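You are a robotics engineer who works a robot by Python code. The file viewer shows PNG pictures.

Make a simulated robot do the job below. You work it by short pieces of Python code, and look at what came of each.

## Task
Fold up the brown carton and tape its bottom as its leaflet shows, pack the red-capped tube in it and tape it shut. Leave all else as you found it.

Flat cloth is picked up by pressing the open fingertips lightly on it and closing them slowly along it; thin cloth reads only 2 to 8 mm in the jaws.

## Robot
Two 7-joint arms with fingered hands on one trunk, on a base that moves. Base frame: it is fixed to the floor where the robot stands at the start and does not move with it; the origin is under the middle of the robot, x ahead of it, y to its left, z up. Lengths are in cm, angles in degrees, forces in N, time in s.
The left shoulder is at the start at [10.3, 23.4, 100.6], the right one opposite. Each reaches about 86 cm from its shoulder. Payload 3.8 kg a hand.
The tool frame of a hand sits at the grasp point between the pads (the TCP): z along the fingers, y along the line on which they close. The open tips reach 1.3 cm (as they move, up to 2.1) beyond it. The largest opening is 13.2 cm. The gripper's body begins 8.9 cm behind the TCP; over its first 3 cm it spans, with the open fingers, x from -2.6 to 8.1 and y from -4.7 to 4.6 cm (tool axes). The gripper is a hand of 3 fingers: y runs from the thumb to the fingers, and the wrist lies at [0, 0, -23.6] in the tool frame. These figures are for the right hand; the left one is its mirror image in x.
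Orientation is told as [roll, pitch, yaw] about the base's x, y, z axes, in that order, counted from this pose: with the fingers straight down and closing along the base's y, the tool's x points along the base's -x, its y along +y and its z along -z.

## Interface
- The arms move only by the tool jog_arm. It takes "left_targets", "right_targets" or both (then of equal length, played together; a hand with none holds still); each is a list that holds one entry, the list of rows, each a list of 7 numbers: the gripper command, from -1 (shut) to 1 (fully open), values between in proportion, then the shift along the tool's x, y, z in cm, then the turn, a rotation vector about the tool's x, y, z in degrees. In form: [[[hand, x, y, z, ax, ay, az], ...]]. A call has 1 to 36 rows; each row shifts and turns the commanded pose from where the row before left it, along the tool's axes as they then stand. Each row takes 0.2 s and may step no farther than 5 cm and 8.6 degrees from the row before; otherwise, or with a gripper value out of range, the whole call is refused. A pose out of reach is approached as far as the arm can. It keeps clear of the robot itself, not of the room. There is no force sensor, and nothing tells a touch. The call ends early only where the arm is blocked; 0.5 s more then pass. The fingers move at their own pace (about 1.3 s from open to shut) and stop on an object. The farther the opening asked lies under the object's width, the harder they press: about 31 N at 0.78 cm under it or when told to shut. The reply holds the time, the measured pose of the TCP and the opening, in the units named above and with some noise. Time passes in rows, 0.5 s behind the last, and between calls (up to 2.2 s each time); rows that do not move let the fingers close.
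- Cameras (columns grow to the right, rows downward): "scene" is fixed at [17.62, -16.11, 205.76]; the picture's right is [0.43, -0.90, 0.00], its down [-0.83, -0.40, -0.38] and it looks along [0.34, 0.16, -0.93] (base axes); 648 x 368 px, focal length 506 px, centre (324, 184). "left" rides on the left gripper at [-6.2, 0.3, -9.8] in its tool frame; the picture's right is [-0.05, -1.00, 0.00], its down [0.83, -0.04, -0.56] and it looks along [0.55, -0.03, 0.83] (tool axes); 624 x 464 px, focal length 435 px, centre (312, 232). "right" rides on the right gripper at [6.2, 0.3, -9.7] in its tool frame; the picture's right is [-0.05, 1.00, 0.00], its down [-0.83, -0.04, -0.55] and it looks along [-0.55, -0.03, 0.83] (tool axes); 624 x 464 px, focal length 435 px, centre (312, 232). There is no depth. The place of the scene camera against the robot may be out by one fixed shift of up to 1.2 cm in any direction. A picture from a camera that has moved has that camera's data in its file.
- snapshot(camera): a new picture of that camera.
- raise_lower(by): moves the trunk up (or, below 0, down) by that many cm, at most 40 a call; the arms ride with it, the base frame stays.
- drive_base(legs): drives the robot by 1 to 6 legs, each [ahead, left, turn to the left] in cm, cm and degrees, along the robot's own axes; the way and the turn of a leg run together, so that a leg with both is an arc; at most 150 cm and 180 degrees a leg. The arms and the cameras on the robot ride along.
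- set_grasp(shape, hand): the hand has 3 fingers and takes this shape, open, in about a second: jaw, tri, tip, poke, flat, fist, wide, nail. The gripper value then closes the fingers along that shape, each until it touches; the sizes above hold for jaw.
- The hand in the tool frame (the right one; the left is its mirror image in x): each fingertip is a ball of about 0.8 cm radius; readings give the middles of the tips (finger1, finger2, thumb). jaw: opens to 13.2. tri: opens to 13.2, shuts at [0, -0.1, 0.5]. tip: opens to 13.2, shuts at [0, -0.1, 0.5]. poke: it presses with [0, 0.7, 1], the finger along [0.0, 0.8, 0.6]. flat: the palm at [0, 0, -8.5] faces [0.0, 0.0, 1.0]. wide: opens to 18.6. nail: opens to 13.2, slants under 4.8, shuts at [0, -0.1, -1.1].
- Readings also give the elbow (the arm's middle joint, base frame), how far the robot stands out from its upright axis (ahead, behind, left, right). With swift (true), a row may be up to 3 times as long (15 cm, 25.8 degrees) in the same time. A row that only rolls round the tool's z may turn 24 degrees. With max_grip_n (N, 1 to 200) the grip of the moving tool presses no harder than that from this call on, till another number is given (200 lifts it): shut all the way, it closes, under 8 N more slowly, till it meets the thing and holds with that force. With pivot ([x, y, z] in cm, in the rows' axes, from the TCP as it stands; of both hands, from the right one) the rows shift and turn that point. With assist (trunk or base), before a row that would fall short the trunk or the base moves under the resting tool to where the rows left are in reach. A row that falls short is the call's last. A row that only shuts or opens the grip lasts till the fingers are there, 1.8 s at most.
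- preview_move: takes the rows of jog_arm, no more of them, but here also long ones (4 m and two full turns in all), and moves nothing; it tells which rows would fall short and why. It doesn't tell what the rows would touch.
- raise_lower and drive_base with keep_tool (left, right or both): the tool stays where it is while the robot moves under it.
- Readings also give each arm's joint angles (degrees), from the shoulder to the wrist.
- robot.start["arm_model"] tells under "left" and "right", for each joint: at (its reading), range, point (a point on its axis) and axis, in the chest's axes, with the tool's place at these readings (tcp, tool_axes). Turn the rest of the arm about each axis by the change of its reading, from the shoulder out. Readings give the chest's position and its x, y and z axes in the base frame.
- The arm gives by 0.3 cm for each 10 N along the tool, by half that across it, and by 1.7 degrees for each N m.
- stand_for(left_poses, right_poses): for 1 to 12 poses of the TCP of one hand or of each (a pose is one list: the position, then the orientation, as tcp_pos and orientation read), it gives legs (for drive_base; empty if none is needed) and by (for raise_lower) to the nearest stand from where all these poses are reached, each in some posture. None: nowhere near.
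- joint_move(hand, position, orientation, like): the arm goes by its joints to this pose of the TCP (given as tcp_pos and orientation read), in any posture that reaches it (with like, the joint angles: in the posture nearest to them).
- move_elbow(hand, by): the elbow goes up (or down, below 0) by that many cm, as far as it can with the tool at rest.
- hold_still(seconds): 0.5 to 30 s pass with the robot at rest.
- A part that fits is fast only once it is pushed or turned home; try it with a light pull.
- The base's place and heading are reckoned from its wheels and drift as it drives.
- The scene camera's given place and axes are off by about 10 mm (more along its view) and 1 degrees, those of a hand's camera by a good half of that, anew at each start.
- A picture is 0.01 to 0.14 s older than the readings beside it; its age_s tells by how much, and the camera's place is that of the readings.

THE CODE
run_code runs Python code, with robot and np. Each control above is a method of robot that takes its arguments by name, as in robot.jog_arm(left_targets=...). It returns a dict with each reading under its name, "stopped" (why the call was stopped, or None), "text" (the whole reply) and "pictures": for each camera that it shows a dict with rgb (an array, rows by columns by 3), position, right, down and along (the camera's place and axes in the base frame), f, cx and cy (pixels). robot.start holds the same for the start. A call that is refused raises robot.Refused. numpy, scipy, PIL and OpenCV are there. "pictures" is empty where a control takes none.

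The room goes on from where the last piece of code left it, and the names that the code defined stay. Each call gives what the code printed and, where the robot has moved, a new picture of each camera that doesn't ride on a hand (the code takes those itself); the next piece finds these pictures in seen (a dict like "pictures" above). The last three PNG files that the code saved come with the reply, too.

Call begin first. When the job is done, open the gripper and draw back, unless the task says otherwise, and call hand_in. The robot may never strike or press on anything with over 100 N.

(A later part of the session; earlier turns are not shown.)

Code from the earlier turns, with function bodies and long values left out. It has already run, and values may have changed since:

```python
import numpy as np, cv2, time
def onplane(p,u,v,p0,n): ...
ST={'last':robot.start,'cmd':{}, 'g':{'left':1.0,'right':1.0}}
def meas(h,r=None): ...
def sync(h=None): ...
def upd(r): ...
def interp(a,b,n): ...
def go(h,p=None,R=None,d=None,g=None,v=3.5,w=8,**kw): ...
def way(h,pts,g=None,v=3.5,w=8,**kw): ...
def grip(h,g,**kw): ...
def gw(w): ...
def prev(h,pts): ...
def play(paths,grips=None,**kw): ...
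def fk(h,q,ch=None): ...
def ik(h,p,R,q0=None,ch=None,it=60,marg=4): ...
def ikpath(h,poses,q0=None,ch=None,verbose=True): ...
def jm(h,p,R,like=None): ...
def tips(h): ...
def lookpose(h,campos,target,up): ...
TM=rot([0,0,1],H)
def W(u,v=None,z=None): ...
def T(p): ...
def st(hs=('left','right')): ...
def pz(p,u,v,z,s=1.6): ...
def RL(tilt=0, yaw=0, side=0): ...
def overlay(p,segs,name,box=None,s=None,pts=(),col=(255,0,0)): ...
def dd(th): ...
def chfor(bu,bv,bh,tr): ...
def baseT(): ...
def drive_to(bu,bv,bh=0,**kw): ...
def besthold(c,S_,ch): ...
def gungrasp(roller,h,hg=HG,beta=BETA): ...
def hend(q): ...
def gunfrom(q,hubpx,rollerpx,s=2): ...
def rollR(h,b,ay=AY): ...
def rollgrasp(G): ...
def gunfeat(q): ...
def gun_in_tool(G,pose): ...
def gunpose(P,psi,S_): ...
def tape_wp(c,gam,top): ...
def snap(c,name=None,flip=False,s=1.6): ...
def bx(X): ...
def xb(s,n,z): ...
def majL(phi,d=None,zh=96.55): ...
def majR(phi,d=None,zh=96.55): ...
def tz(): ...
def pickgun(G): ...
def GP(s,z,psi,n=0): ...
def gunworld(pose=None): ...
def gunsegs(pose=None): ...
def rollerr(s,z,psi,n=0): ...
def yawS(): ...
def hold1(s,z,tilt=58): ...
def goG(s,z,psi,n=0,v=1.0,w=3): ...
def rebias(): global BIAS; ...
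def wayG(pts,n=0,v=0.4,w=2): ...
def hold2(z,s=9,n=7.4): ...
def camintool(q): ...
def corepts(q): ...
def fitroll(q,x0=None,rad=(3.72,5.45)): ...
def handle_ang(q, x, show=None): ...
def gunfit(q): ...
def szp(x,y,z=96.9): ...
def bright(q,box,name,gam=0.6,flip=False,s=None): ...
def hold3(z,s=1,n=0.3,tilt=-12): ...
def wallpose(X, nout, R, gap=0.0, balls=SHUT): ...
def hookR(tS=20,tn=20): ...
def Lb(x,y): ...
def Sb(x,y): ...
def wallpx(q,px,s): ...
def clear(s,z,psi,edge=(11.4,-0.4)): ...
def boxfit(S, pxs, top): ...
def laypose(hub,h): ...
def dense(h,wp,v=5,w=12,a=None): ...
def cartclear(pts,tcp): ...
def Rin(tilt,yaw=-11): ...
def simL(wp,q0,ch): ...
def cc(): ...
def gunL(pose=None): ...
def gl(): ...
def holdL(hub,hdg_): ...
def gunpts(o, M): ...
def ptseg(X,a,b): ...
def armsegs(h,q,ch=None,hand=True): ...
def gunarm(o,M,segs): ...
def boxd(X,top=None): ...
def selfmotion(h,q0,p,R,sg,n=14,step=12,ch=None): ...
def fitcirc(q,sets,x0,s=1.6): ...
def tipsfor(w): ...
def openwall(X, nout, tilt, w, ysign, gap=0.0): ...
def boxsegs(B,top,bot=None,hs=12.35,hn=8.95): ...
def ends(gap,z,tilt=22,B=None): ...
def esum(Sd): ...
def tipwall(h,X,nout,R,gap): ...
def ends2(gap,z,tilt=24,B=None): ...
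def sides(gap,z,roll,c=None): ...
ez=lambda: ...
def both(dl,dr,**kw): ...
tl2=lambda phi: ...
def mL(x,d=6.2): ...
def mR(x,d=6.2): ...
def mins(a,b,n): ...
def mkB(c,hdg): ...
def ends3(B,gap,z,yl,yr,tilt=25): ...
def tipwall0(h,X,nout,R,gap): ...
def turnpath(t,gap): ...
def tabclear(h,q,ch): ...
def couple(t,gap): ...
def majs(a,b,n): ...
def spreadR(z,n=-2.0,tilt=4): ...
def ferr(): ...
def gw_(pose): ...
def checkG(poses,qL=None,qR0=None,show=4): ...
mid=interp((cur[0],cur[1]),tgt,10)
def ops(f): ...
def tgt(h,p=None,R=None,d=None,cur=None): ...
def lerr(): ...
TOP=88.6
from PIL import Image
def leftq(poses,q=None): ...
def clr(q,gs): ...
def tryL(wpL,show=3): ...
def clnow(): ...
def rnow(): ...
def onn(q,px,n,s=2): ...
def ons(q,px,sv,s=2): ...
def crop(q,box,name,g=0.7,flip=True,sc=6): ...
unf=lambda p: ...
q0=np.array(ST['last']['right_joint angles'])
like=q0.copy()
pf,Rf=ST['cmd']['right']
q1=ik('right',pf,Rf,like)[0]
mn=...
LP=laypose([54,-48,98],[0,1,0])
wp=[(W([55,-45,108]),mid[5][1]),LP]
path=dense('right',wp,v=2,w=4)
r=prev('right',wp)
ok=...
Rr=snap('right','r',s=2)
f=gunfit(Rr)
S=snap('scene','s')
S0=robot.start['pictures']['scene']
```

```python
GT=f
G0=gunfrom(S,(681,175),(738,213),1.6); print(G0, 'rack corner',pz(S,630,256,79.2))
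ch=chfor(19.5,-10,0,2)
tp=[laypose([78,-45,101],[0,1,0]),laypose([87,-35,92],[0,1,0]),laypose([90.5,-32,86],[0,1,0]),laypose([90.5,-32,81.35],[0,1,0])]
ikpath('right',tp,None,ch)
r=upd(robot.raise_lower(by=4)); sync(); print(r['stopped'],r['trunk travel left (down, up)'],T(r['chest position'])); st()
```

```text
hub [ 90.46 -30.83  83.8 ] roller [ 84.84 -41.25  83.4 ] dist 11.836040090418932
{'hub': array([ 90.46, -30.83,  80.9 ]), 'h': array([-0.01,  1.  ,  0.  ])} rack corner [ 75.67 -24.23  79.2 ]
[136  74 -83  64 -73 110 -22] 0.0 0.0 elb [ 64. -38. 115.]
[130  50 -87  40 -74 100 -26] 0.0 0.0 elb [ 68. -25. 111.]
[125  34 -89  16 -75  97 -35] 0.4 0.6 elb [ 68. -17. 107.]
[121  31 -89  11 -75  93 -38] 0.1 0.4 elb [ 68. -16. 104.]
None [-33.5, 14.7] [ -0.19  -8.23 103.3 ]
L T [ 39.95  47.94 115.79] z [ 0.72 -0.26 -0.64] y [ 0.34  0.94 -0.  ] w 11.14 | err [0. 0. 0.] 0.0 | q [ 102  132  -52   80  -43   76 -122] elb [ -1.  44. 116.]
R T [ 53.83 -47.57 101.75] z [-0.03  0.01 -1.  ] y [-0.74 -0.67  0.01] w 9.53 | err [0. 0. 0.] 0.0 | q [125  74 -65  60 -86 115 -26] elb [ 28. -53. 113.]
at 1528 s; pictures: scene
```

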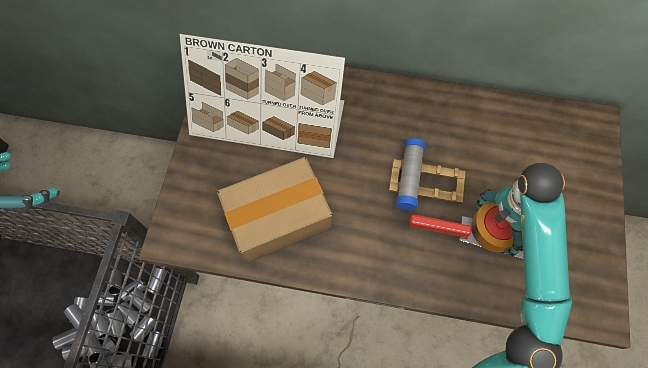

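```python
drive_to(19.5,-10); st(); print(ST['last']['stands out'])
S=snap('scene','s'); Rr=snap('right','r',s=2); f=gunfit(Rr)
o,M=gunworld(); hub=o+M@[10.66,5.94,-2.45]; print('hub face',hub,'roller',o)
overlay(S,[(o,o+M[:,0]*10),(o+M@[16.5,3.2,0],o+M@[29.8,3.2,0]),(hub,hub+[0,0,0.5])],'so.png',box=(330,60,560,230))
```

```text
base [18.9 -9.9  0.1] None {}
L T [ 64.06  46.14 115.85] z [ 0.72 -0.26 -0.64] y [ 0.34  0.94 -0.  ] w 11.14 | err [0. 0. 0.] 0.0 | q [ 102  132  -52   80  -43   76 -122] elb [ 23.  43. 116.]
R T [ 77.91 -49.43 101.74] z [-0.03  0.01 -1.  ] y [-0.74 -0.67  0.01] w 9.52 | err [0. 0. 0.] 0.0 | q [125  75 -65  60 -86 115 -26] elb [ 52. -54. 113.]
[65.6, 28.1, 67.8, 50.8]
roll [ 0.24 -0.07 -0.26] tilt [ 3.62 -1.79] ang 224.6 q 2.00 res 0.027
hub face [ 77.98 -49.43 104.43] roller [ 71.74 -59.89 101.86]
at 1531 s; pictures: scene, s.png, r.png, so.png
```

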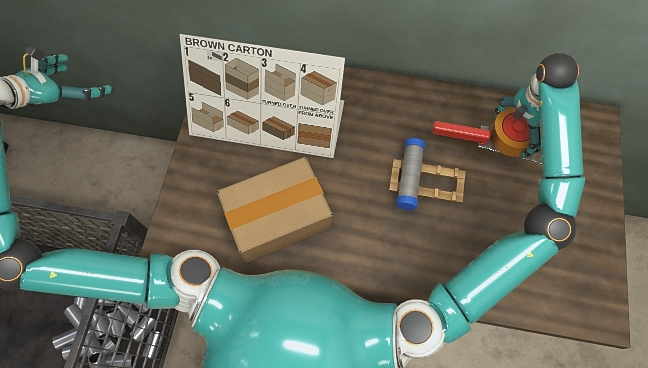

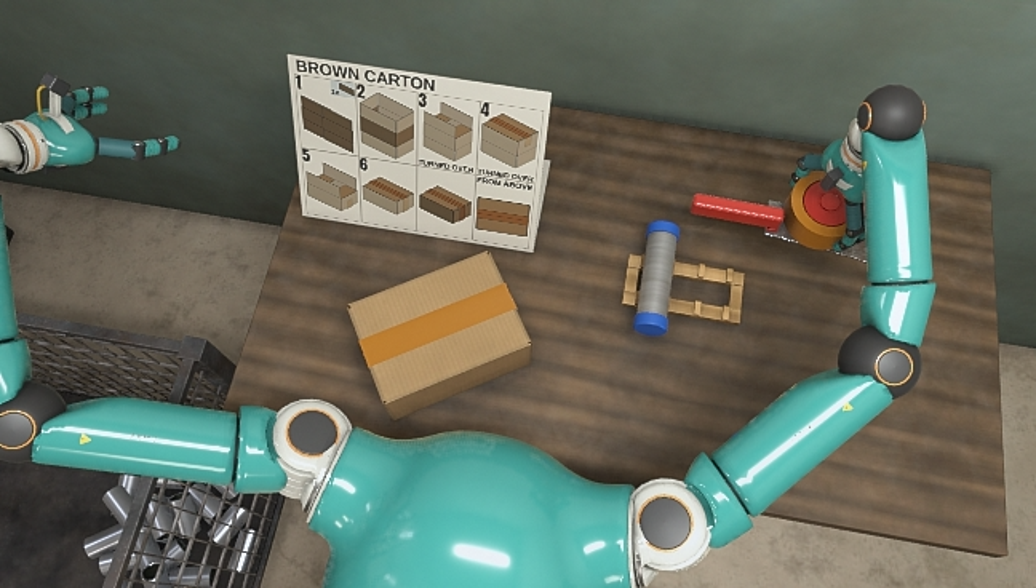

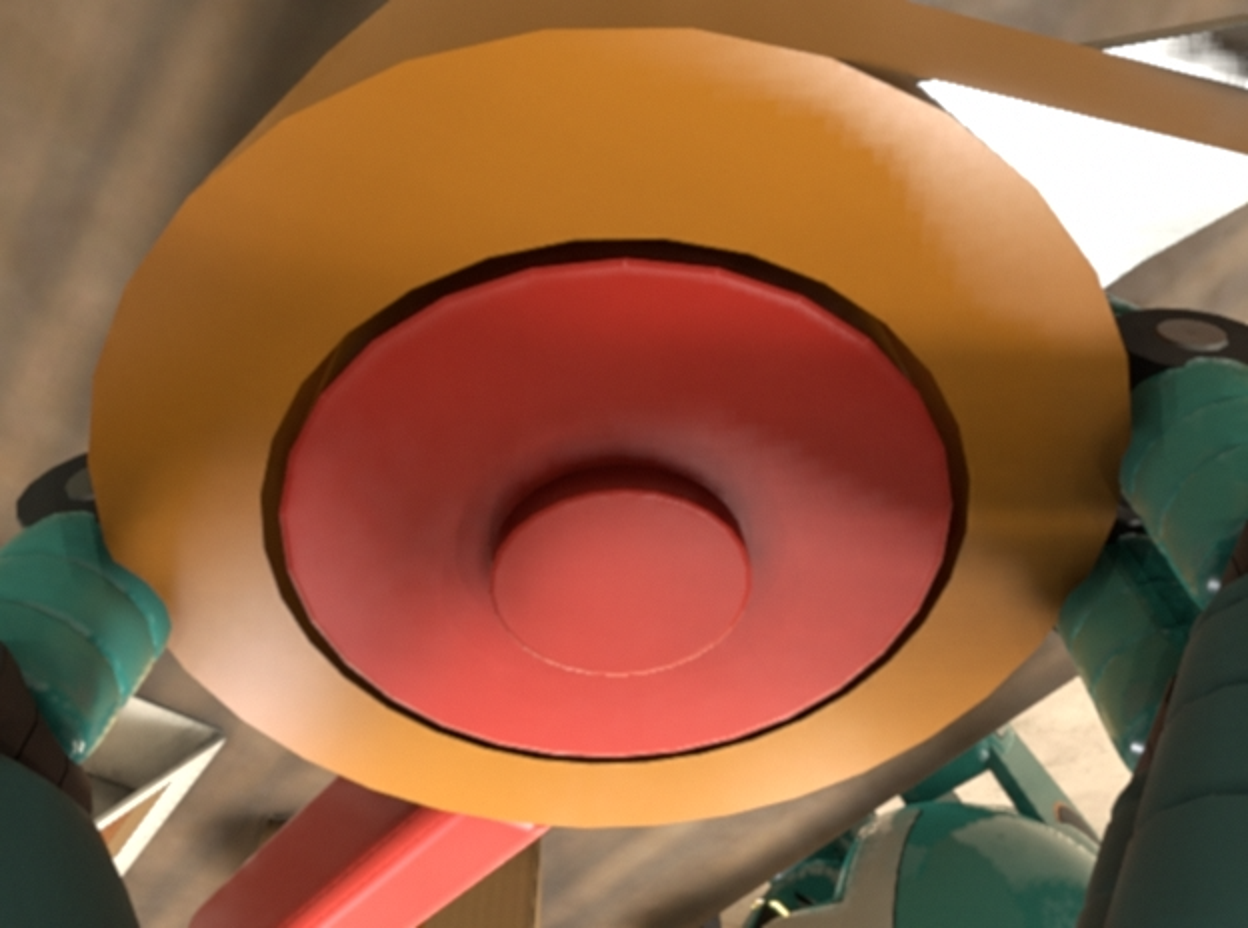

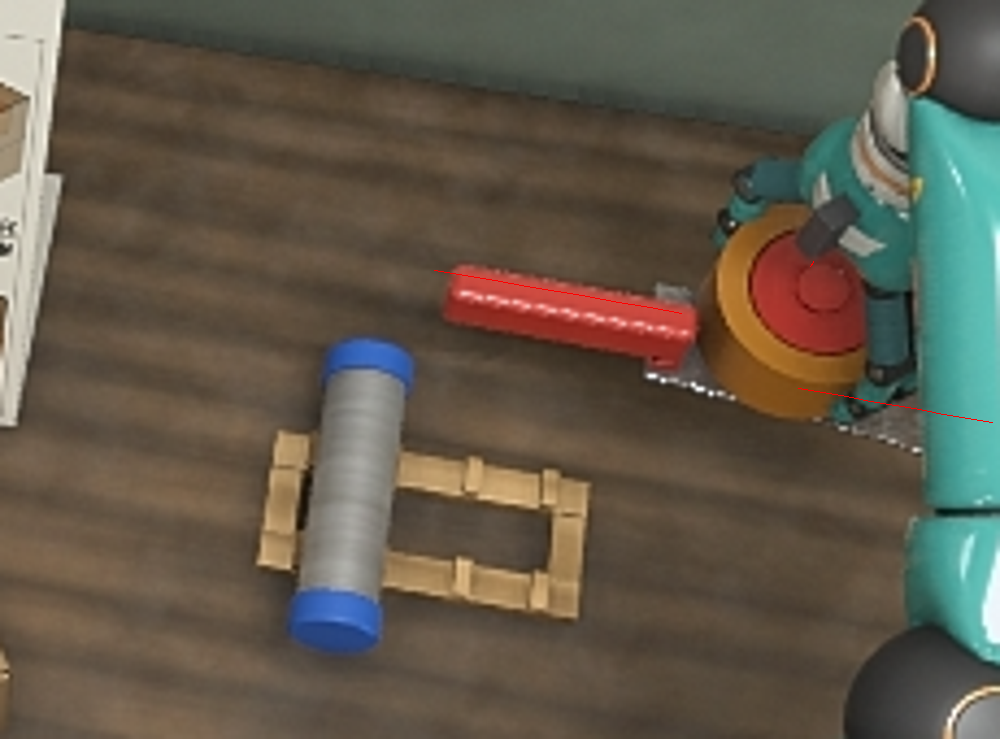

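```python
hs=pz(S,519.7,126,104.8,1); off=(hub-hs)*[1,1,0]; print(hs,off)
HT=np.array([90.46,-30.83,81.35])+off; print('target',HT,'blue far end',pz(S,414.6,141,82.5,1)+off)
GT=f
for du in (0,-1.0):
    wp=[laypose(HT+[du-5,-5,12],[0,1,0]),laypose(HT+[du,-1,5],[0,1,0]),laypose(HT+[du,0,0],[0,1,0])]
    r=prev('right',wp)
```

```text
[ 76.64 -50.09 104.8 ] [ 1.35  0.66 -0.  ]
target [ 91.81 -30.17  81.35] blue far end [ 82.12 -28.33  82.5 ]
right hand would fall short: row 2, 3 (row 2: the arm is stretched; short by 5.6 cm and 0.0 degrees; no clear posture reaches the last pose from here; it does with the base 10.0 cm ahead and 0.0 to the left; it does with the tool turned by [26.0, -15.0, -2.0] degrees about the base axes; with assist the robot looks for a place from which the rows are in reach)
right fingertips at the last pose, as now bent (base frame): [[94.5, -10.8, 80.7], [92.5, -9.4, 80.8], [99.3, -0.3, 80.6]]
right hand would fall short: row 2, 3 (row 2: the arm is stretched; short by 3.0 cm and 0.0 degrees; no clear posture reaches the last pose from here; it does with the base 10.0 cm ahead and 0.0 to the left; it does with the tool turned by [4.0, -15.0, 0.0] degrees about the base axes; with assist the robot looks for a place from which the rows are in reach)
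right fingertips at the last pose, as now bent (base frame): [[93.5, -11.1, 80.7], [91.6, -9.7, 80.8], [98.3, -0.6, 80.5]]
at 1531 s; pictures: scene
```

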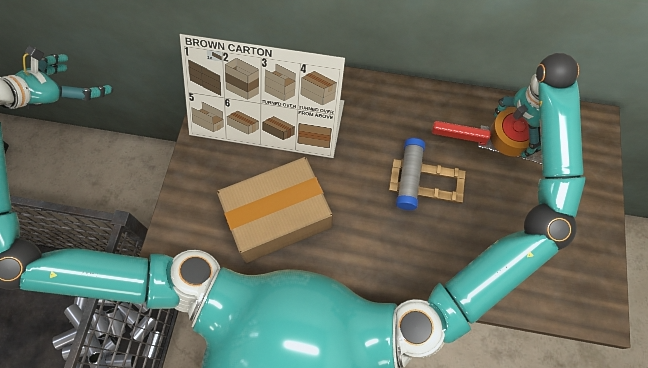

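```python
r=robot.stand_for(right_poses=[[*map(float,p_),*map(float,rpy(R_))] for p_,R_ in wp]) if 'rpy' in globals() else None
print(r and r['text'])
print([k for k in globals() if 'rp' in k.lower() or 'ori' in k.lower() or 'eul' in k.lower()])
cands=[]
for up in ([0,0,1],[0,0,-1],[1,0,0],[-1,0,0]):
    for cp in ([50,34,100],[44,36,100],[56,28,100]):
        p_,R_=lookpose('left',W(cp),W([33,-8,78]),W(up)); rr=ik('left',p_,R_,np.array(ST['last']['left_joint angles']),it=200)
        print(up,cp,np.round(T(p_)),np.round(rr[0]),round(rr[1],1),round(rr[2],1))
```

```text
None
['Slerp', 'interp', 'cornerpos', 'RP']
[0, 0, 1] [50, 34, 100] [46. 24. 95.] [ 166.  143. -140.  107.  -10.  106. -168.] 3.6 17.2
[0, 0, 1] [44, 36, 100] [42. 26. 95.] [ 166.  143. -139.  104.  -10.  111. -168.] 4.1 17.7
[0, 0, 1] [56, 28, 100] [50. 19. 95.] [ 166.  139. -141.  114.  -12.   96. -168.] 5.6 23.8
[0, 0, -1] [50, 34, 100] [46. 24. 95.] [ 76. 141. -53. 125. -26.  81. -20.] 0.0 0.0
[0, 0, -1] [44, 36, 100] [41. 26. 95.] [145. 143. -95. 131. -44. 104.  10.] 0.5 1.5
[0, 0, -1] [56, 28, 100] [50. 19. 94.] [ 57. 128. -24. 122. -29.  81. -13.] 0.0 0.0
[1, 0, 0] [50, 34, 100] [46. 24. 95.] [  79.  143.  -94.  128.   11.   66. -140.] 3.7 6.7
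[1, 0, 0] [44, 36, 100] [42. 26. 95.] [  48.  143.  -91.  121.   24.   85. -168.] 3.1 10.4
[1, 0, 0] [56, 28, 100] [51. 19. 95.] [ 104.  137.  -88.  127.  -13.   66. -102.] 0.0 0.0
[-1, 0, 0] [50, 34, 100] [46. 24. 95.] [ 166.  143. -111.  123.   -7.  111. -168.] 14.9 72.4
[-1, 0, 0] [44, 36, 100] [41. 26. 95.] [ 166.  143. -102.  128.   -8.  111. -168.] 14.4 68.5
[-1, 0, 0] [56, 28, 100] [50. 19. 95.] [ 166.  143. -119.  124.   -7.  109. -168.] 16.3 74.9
at 1531 s; pictures: none, as the robot has not moved
```

```python
wpL=[(W([62,36,110]),RL(62,-60)),(W([56,26,103]),RL(78,-108))]
pl=tryL(wpL,3); r=prev('left',wpL)
```

```text
0 [ 107  132  -58   82  -40   76 -127] 0.0 0.0 gun 57 RL 35 elb [ 50.  -3. 115.]
3 [ 119  130  -72   84  -30   79 -142] 0.0 0.0 gun 57 RL 35 elb [ 50.  -2. 113.]
6 [ 129  127  -85   85  -21   85 -157] 0.0 0.0 gun 57 RL 35 elb [ 50.  -1. 112.]
9 [ 135  124  -97   84  -13   93 -168] 0.0 0.0 gun 57 RL 35 elb [ 49.   1. 111.]
12 [ 166  124 -126   86  -15  100 -168] 0.7 3.4 gun 57 RL 34 elb [ 48.   3. 108.]
15 [ 166  124 -129   94  -12  102 -168] 2.7 11.9 gun 55 RL 34 elb [ 48.   3. 107.]
left hand would fall short: row 2 (row 2: joint 1, 7 at its end (1 is at the shoulder); short by 4.4 cm and 17.0 degrees; another posture of the arm reaches the last pose; with assist the robot looks for a place from which the rows are in reach)
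left fingertips at the last pose, as now bent (base frame): [[53.7, 38.6, 104.2], [53.7, 39.0, 101.8], [40.8, 39.6, 103.0]]
at 1531 s; pictures: scene
```

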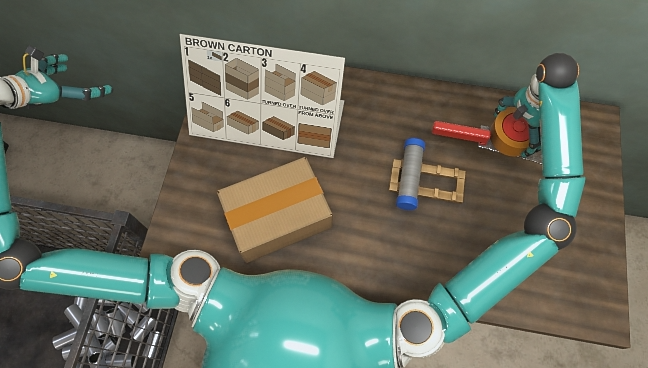

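```python
wpL=[(W([60,36,108]),RL(15,20)),(W([52,25,98]),RL(-25,62))]
pl=tryL(wpL,3); r=prev('left',wpL)
if 'every row' in r['text']:
    play({'left':pl}); st(['left']); L=snap('left','l',flip=True,s=2)
```

```text
0 [ 101  133  -51   85  -47   75 -114] 0.0 0.0 gun 57 RL 35 elb [ 49.  -4. 117.]
3 [ 95 133 -42  96 -57  80 -89] 0.0 0.0 gun 57 RL 35 elb [ 49.  -4. 118.]
6 [ 85 130 -30 101 -63  90 -65] 0.0 0.0 gun 57 RL 35 elb [ 47.  -2. 119.]
9 [ 69 128 -16 103 -59  97 -47] 0.0 0.0 gun 58 RL 35 elb [ 45.  -0. 120.]
12 [ 63 130 -16 105 -49  96 -34] 0.0 0.0 gun 58 RL 35 elb [ 44.  -1. 121.]
15 [ 62 130 -21 108 -39  94 -22] 0.0 0.0 gun 56 RL 35 elb [ 44.  -0. 121.]
18 [ 65 131 -31 113 -31  89 -11] 0.0 0.0 gun 55 RL 35 elb [ 45.  -1. 121.]
every row is in reach
left fingertips at the last pose, as now bent (base frame): [[37.7, 40.0, 97.2], [37.2, 37.8, 98.2], [50.0, 36.0, 97.7]]
L T [51.86 25.1  98.14] z [-0.2  -0.37 -0.91] y [-0.88  0.47  0.  ] w 11.14 | err [-0.14  0.1   0.14] 0.4 | q [ 61 134 -29 113 -28  88 -15] elb [ 27.  39. 122.]
at 1535 s; pictures: scene, l.png
```

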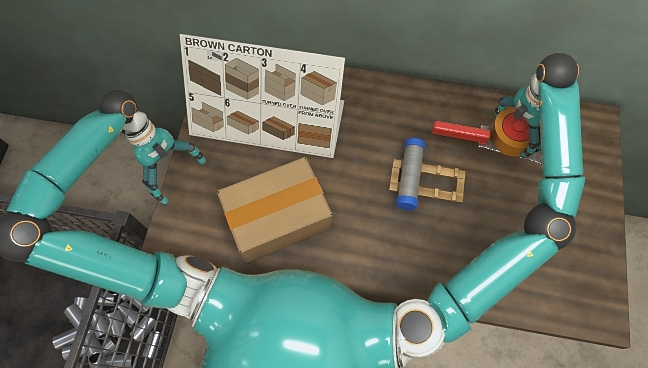

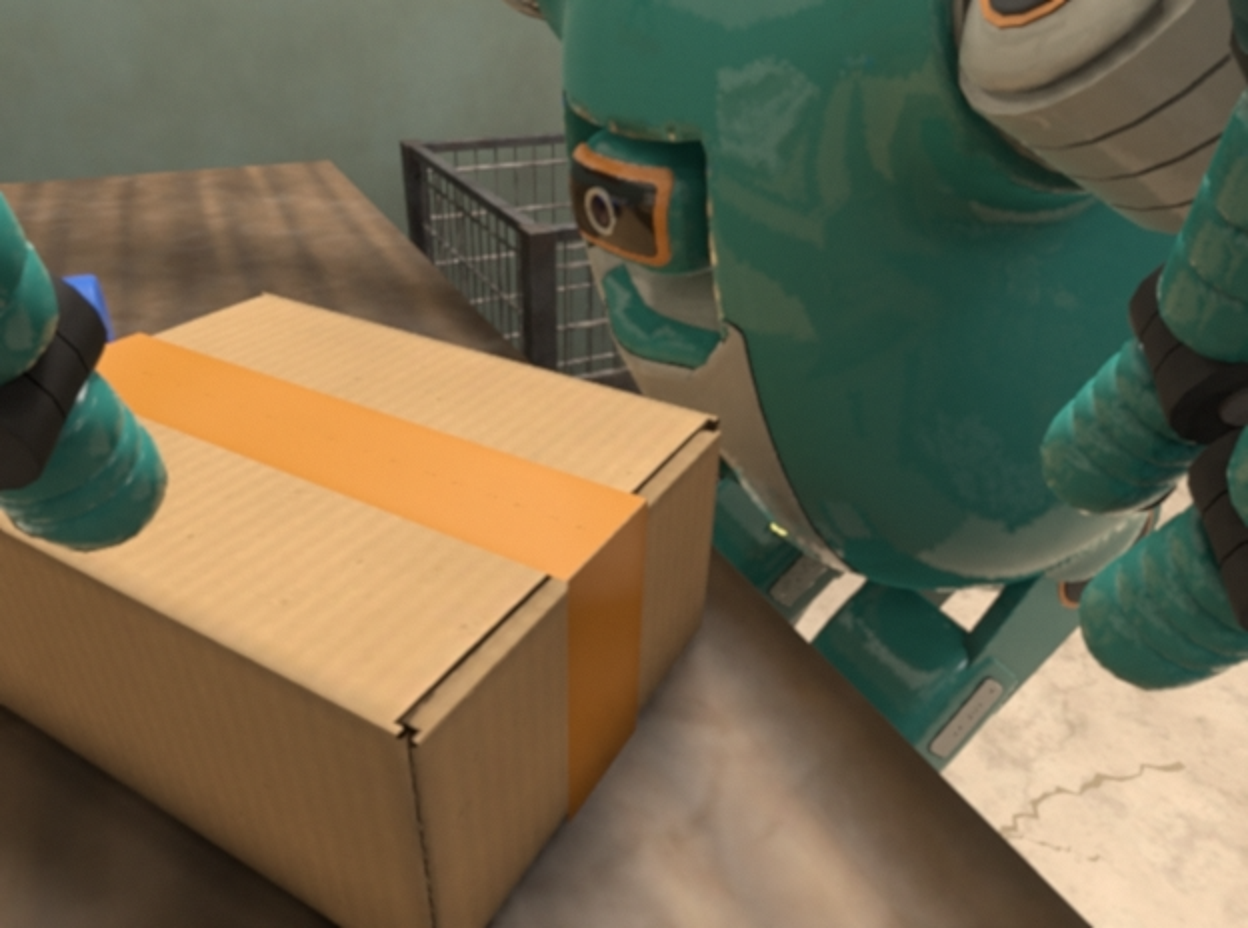

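```python
def onv(q,px,v,s=2): return T(onplane(q,px[0]/s,px[1]/s,W([0,v,0]),TM@np.array([0,1.,0])))
for p_ in ((565,90),(572,180),(590,260),(612,335),(635,385),(720,455),(790,545),(850,572)):
    print(p_,np.round(onv(L,unf(p_),-6),1),np.round(onv(L,unf(p_),-10),1))
print('edge',pz(L,*unf((715,550)),78.1,2),pz(L,*unf((1090,925)),78.1,2),pz(L,*unf((525,360)),78.1,2))
print('box corners',pz(L,*unf((715,425)),88.3,2),pz(L,*unf((405,730)),88.3,2),pz(L,*unf((267,294)),88.5,2))
print(T(ST['last']['chest position']),baseT())
```

```text
(565, 90) [39.5 -6.  97.9] [ 37.9 -10.   97.3]
(572, 180) [39.2 -6.  93.9] [ 37.5 -10.   92.9]
(590, 260) [38.3 -6.  89.9] [ 36.5 -10.   88.5]
(612, 335) [37.  -6.  85.7] [ 35.  -10.   83.8]
(635, 385) [35.5 -6.  82.4] [ 33.4 -10.   80.3]
(720, 455) [29.4 -6.  76.5] [ 26.7 -10.   73.7]
(790, 545) [22.8 -6.  67.6] [ 19.4 -10.   63.9]
(850, 572) [16.7 -6.  63.2] [ 12.7 -10.   59. ]
edge [36.02  4.19 78.1 ] [35.4 25.5 78.1] [ 36.74 -20.63  78.1 ]
box corners [39.81  8.97 88.3 ] [53.79 18.64 88.3 ] [ 53.26 -11.05  88.5 ]
[ 23.91 -10.02 103.14] (np.float64(18.962434502737995), np.float64(-9.90535601224769), 0.09999999999999964)
at 1535 s; pictures: none, as the robot has not moved
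```

```python
r=upd(robot.raise_lower(by=2.5,keep_tool='right')); sync(); print(r['stopped'],T(r['chest position']))
r=upd(robot.drive_base(legs=[[1.5,0,0],[0,0,10]],keep_tool='right')); sync(); print(r['stopped'],np.round(baseT(),1)); st()
S=snap('scene','s'); L=snap('left','l',flip=True,s=2)
for du in (0,-1.0):
    wp=[laypose(HT+[du-5,-5,12],[0,1,0]),laypose(HT+[du,-1,5],[0,1,0]),laypose(HT+[du,0,0],[0,1,0])]
    r=prev('right',wp)
```

```text
None [ 23.43  -9.95 105.79]
None [ 20.4 -10.3   9.9]
L T [ 46.94  30.29 100.68] z [-0.14 -0.4  -0.91] y [-0.95  0.32  0.  ] w 11.14 | err [0. 0. 0.] 0.0 | q [ 61 129 -28 112 -31  90 -11] elb [ 20.  42. 123.]
R T [ 77.86 -49.5  101.72] z [-0.02  0.01 -1.  ] y [-0.74 -0.67  0.01] w 9.52 | err [0. 0. 0.] 0.0 | q [113  96 -63  78 -79 111 -20] elb [ 51. -57. 115.]
every row is in reach
right fingertips at the last pose, as now bent (base frame): [[94.4, -10.8, 80.7], [92.4, -9.4, 80.8], [99.2, -0.3, 80.5]]
every row is in reach
right fingertips at the last pose, as now bent (base frame): [[93.4, -11.1, 80.7], [91.5, -9.7, 80.8], [98.2, -0.5, 80.5]]
at 1539 s; pictures: scene, s.png, l.png
```

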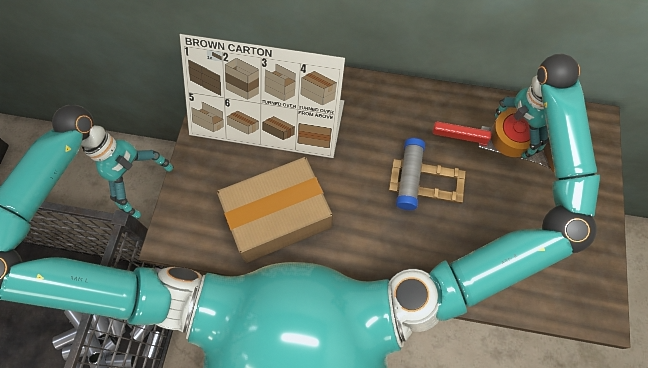

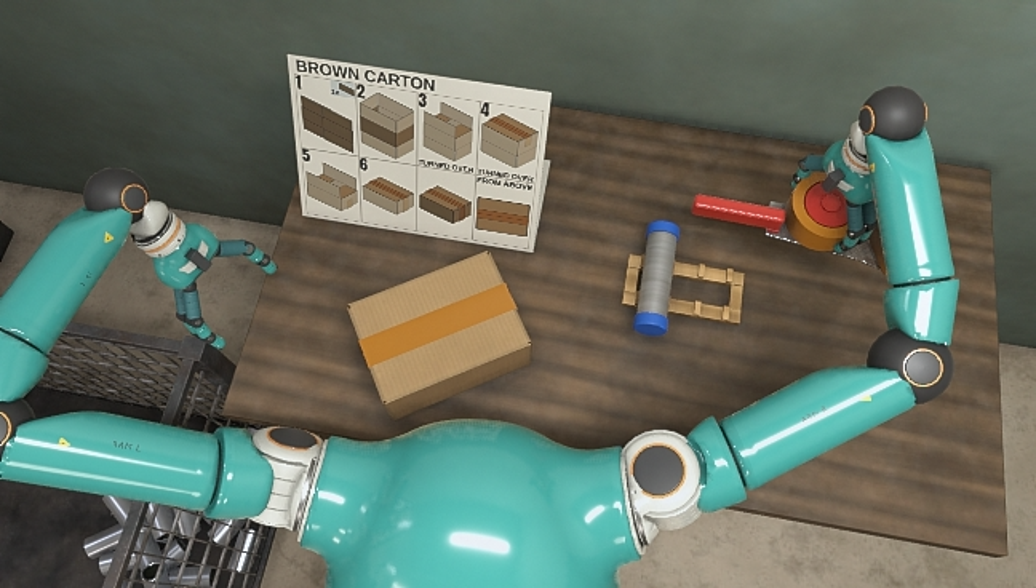

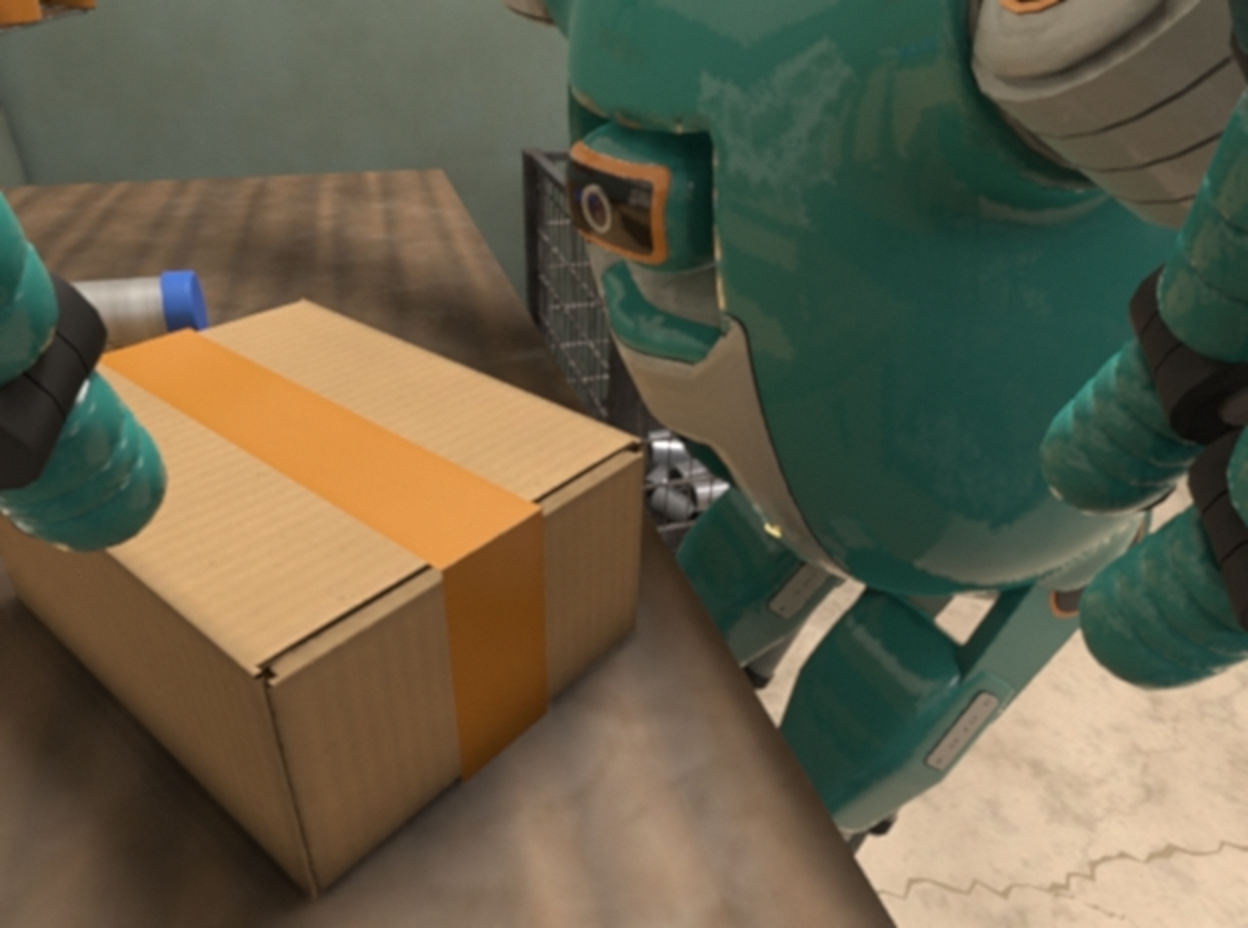

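```python
way('right',[laypose(HT+[-5,-5,12],[0,1,0]),laypose(HT+[-0.3,-1.2,4.5],[0,1,0])],v=2,w=3); st(['right']); print(T(ST['last']['chest position']))
Rr=snap('right','r',s=2); f=gunfit(Rr); GT=f
o,M=gunworld(); print('hub',o+M@[10.66,5.94,0],'h',M[:,0],'axis',M[:,2])
S=snap('scene','s')
Image.fromarray(np.vstack([S0['rgb'][60:190,320:520],S['rgb'][60:190,320:520]])).resize((900,1170),Image.BICUBIC).save('cmp.png')
```

```text
R T [ 91.42 -31.38  85.63] z [-0.06  0.02 -1.  ] y [-0.71 -0.7   0.03] w 9.52 | err [ 0.15 -0.14  0.02] 0.4 | q [109  56 -68  46 -89  96 -21] elb [ 64. -41. 108.]
[ 24.76  -9.34 105.86]
roll [ 0.23 -0.14 -0.14] tilt [ 4.44 -1.8 ] ang 224.4 q 2.00 res 0.035
hub [ 91.69 -31.45  85.76] h [-0.    1.   -0.01] axis [ 0.02 -0.01 -1.  ]
at 1543 s; pictures: scene, r.png, s.png, cmp.png
```

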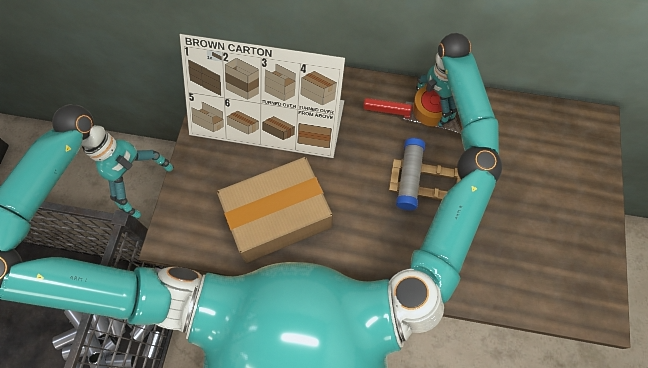

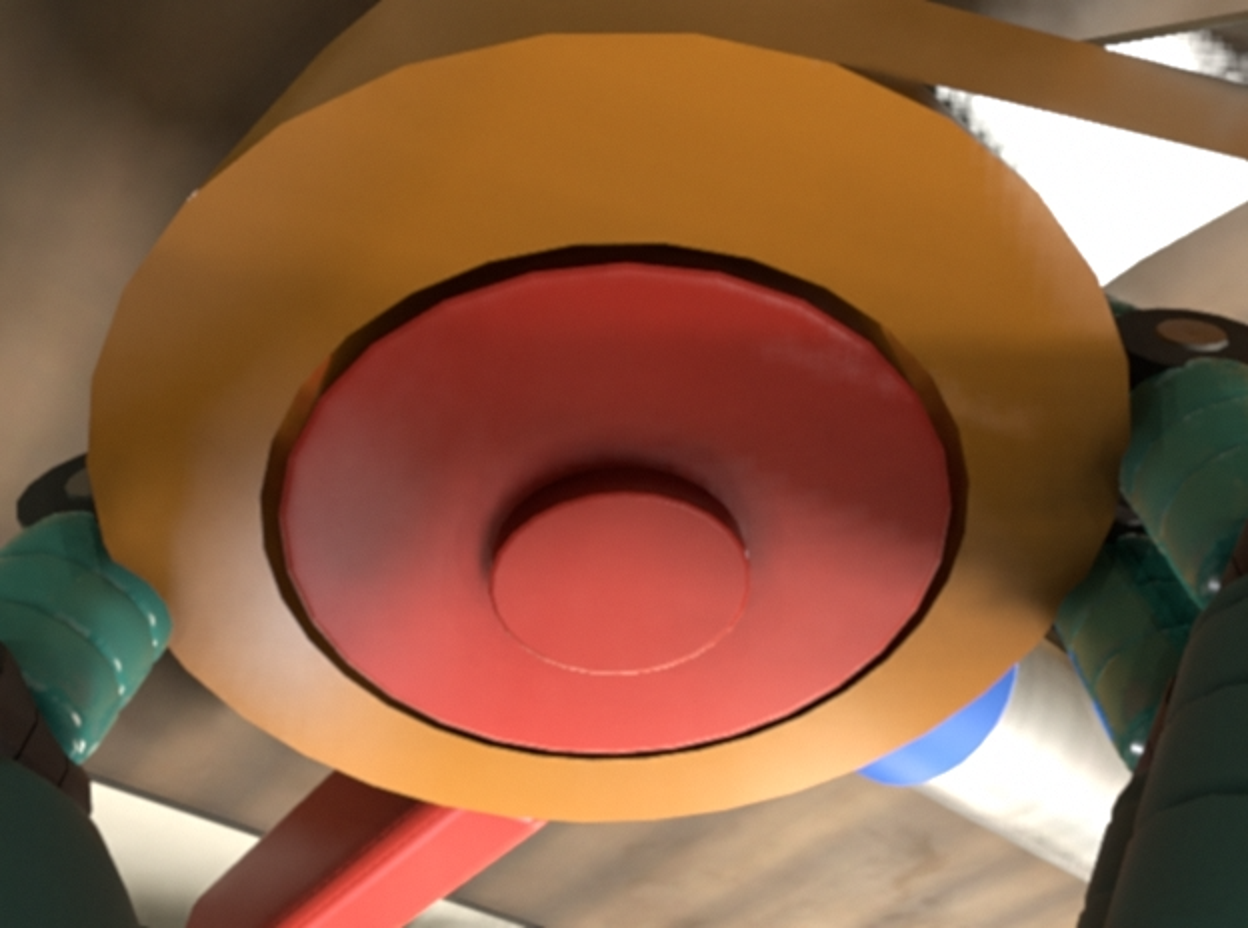

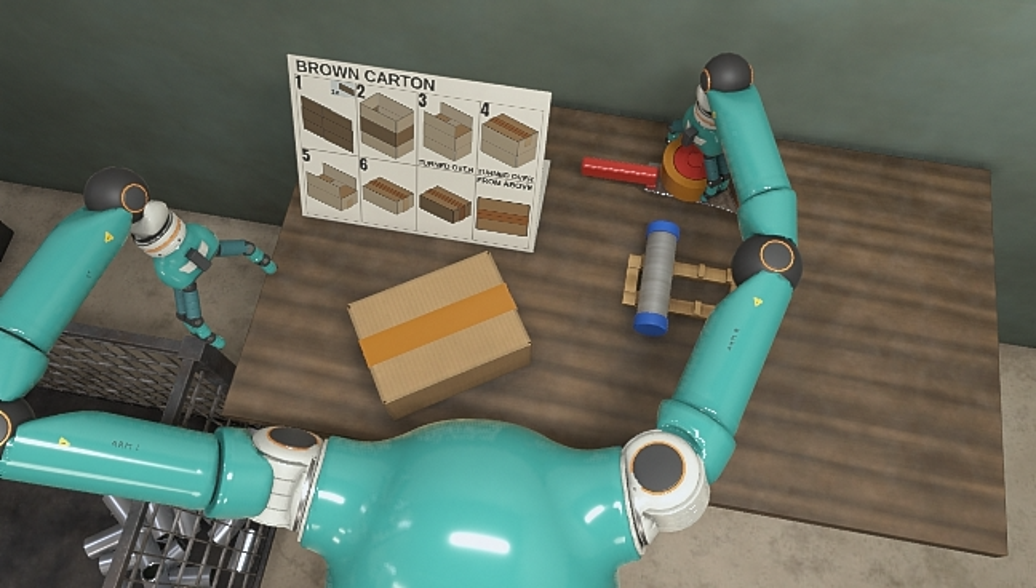

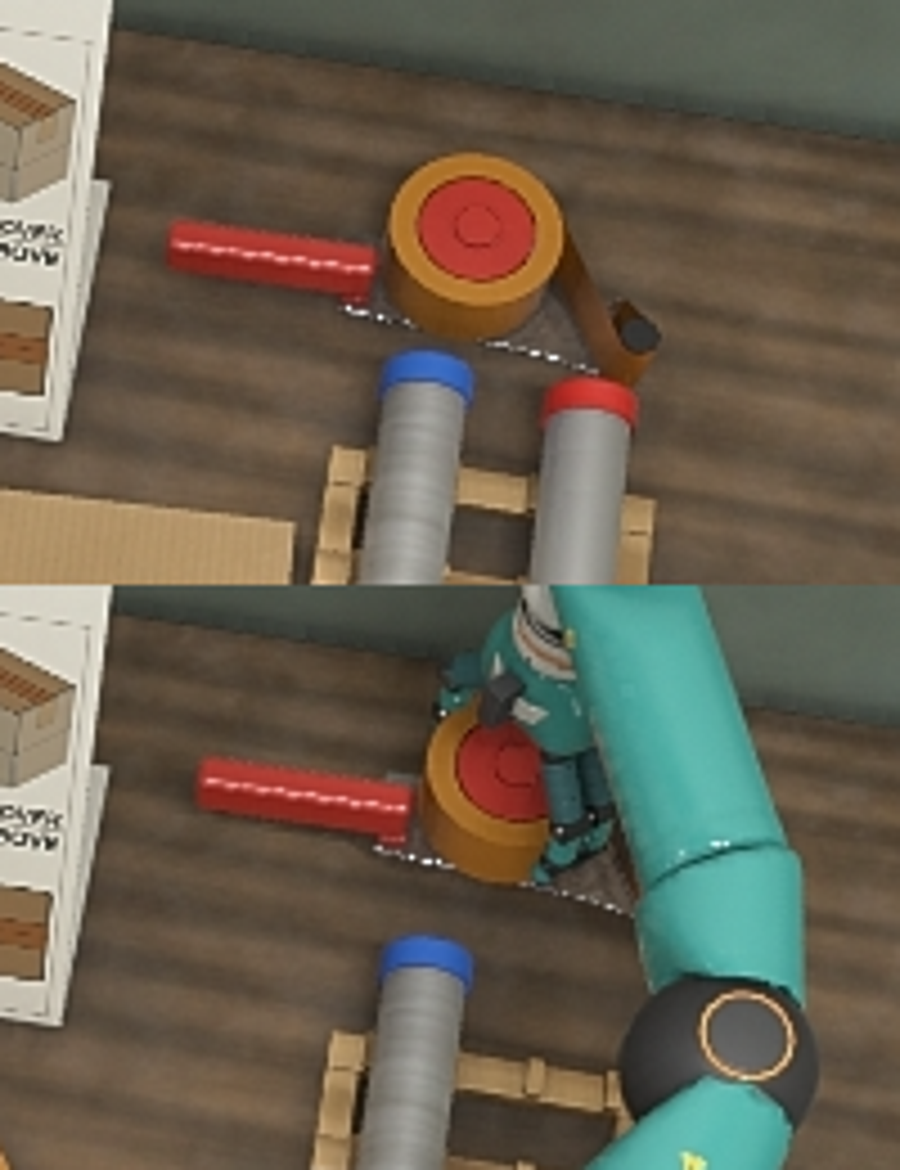

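```python
hubn=o+M@[10.66,5.94,0]
a_=pz(S,434.7,100,hubn[2]+2.85,1); b_=pz(S,426,110.5,84.2,1); print(a_,b_)
HT2=hubn+(b_-a_); HT2[2]=81.35; print(HT2)
e=meas('right')[0]-ST['cmd']['right'][0]; print(T(e))
for dz in (2.5,1.2,0.6,0.3,0.0,-0.25):
    p_,R_=laypose(HT2+[0,0,dz],[0,1,0]); go('right',p_-e*[1,1,0],R_,v=0.6 if dz>1 else 0.25,w=1.5)
    ee=T(meas('right')[0]-ST['cmd']['right'][0]); o,M=gunworld(); print(dz,np.round(ee,2),np.round(o+M@[10.66,5.94,0],2))
    if ee[2]>0.22: break
Rr=snap('right','r',s=2); f=gunfit(Rr)
```

```text
[ 90.8  -32.44  88.61] [ 89.87 -30.93  84.2 ]
[ 90.76 -29.94  81.35]
[ 0.15 -0.14  0.02]
2.5 [0.07 0.09 0.18] [ 90.68 -29.71  84.03]
1.2 [-0.04  0.05  0.09] [ 90.56 -29.75  82.64]
0.6 [ 0.06 -0.01  0.04] [ 90.66 -29.81  81.99]
0.3 [0.14 0.07 0.12] [ 90.74 -29.73  81.77]
0.0 [ 0.1  -0.07 -0.09] [ 90.7  -29.87  81.26]
-0.25 [ 0.08 -0.09  0.12] [ 90.68 -29.89  81.22]
roll [ 0.2  -0.02 -0.15] tilt [ 4.53 -1.94] ang 224.8 q 2.00 res 0.028
at 1548 s; pictures: scene, r.png
```

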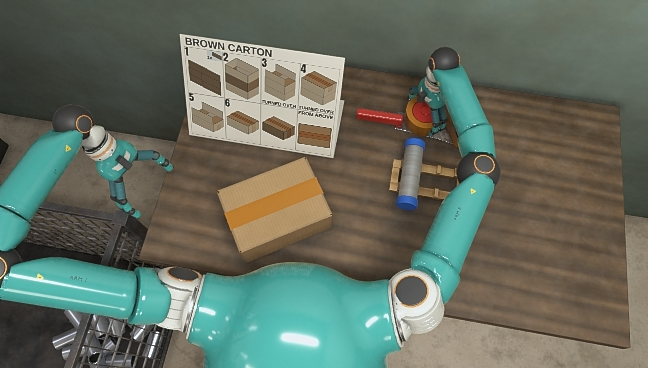

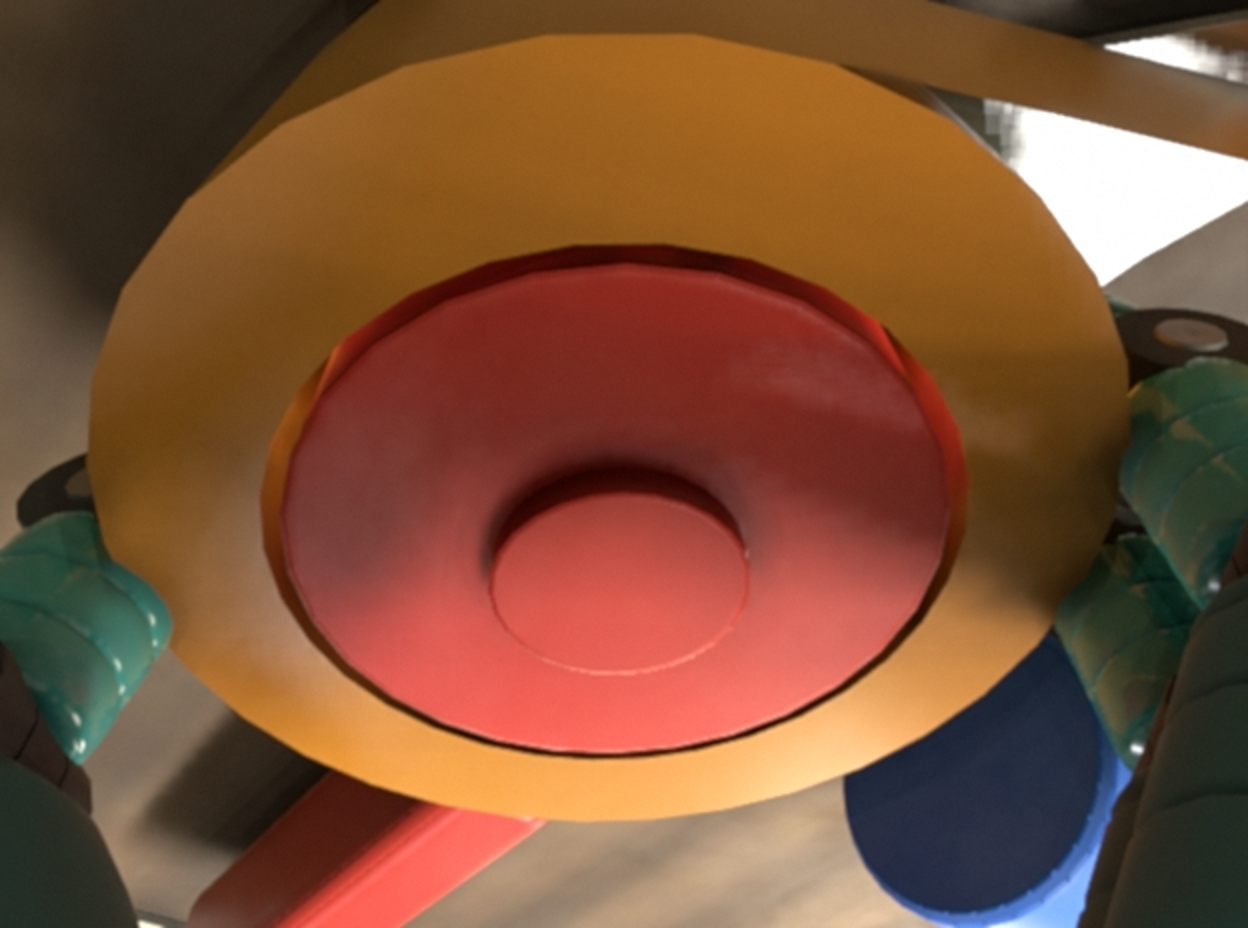

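```python
for dz in (-0.45,-0.65):
    p_,R_=laypose(HT2+[0,0,dz],[0,1,0]); go('right',p_-e*[1,1,0],R_,v=0.2,w=1.5)
    ee=T(meas('right')[0]-ST['cmd']['right'][0]); o,M=gunworld(); print(dz,np.round(ee,2),np.round(o+M@[10.66,5.94,0],2))
    if ee[2]>0.25: break
grip('right',gw(12.2)); upd(robot.hold_still(seconds=1.0)); st(['right']); print(np.round(T(tips('right')),1))
Rr=snap('right','r0',s=1.2)
go('right',d=[0,0,6.5],v=1.2); go('right',d=[-4,-3,5],v=2); st(['right'])
Rr=snap('right','r',s=1.6); S=snap('scene','s')
```

```text
-0.45 [ 0.15 -0.    0.11] [ 90.75 -29.8   81.01]
-0.65 [0.06 0.07 0.22] [ 90.66 -29.74  80.92]
R T [ 90.39 -29.81  80.67] z [-0.07  0.03 -1.  ] y [-0.71 -0.7   0.03] w 12.22 | err [ 0.06 -0.08  0.09] 0.2 | q [104  56 -68  50 -88  92 -18] elb [ 64. -41. 105.]
[[ 86.3 -35.5  80.3]
 [ 84.6 -33.9  80.4]
 [ 95.4 -24.8  80. ]]
R T [ 86.36 -32.86  91.91] z [-0.07  0.03 -1.  ] y [-0.71 -0.7   0.03] w 12.22 | err [ 0.02 -0.13 -0.17] 0.2 | q [110  69 -65  65 -84 103 -11] elb [ 62. -47. 110.]
at 1554 s; pictures: scene, r0.png, r.png, s.png
```

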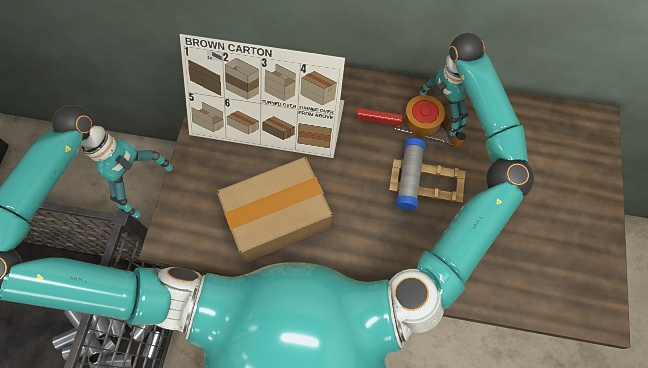

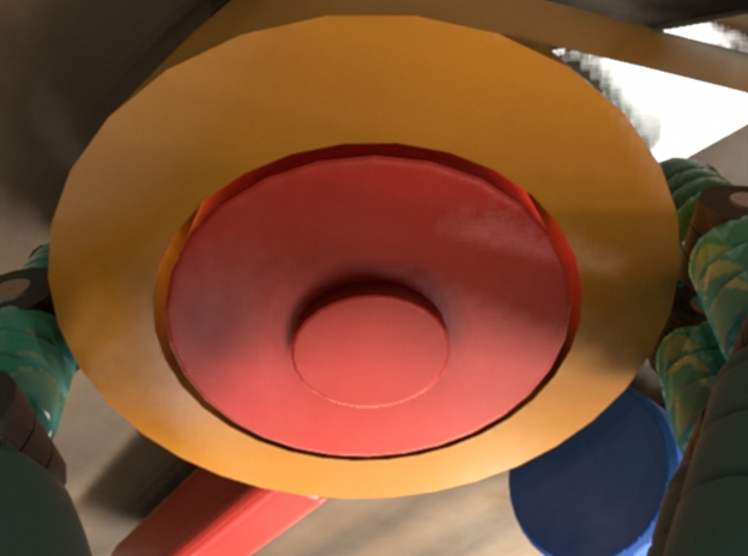

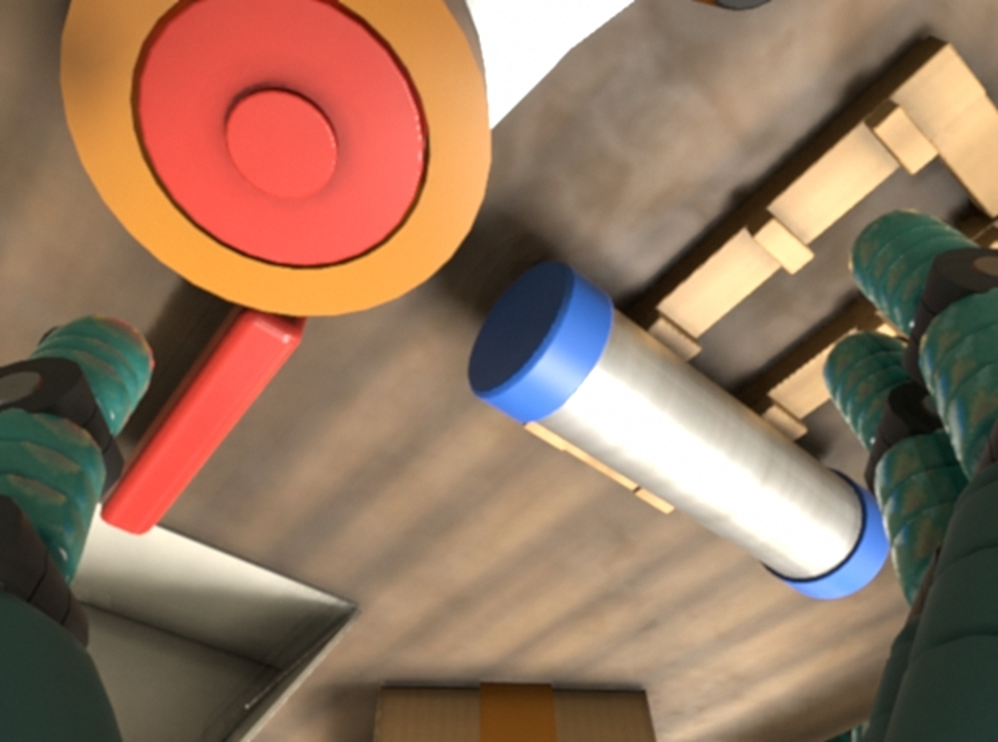

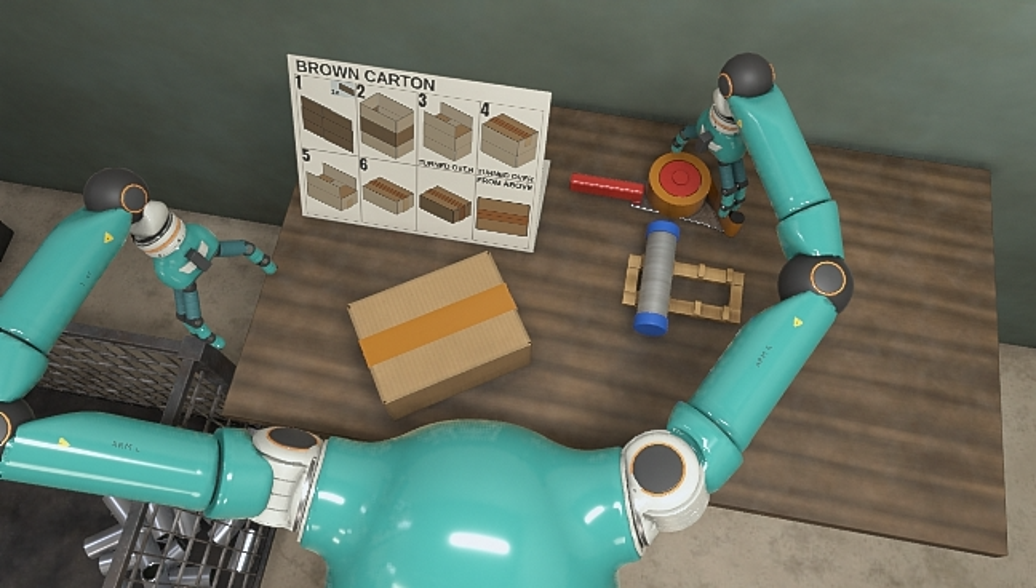

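```python
wallc=xb(-12.3,0,83.5)
p_,R_=lookpose('right',W(xb(-29,-1,103)),W(wallc+[0,0,1]),W([0,0,-1])); print(T(p_),(TM.T@R_)[:,2],(TM.T@R_)[:,1])
r=prev('right',[(p_,R_)]); ikpath('right',dense('right',[(p_,R_)],v=6,w=12));
```

```text
[ 65.46 -13.78  94.35] [-0.07  0.13 -0.99] [-0.83 -0.56 -0.01]
every row is in reach
right fingertips at the last pose, as now bent (base frame): [[63.2, -2.3, 93.6], [61.4, -0.7, 93.9], [71.5, 9.1, 94.0]]
[111  72 -66  79 -79 100   2] 0.0 0.0 elb [ 71. -31. 111.]
[113  74 -68  91 -75  97  15] 0.0 0.0 elb [ 71. -32. 112.]
[115  74 -69 100 -72  94  26] 0.0 0.0 elb [ 71. -31. 113.]
[118  72 -70 108 -70  91  38] 0.0 0.0 elb [ 71. -30. 113.]
[121  69 -70 115 -69  88  50] 0.0 0.0 elb [ 71. -28. 114.]
at 1554 s; pictures: scene
```

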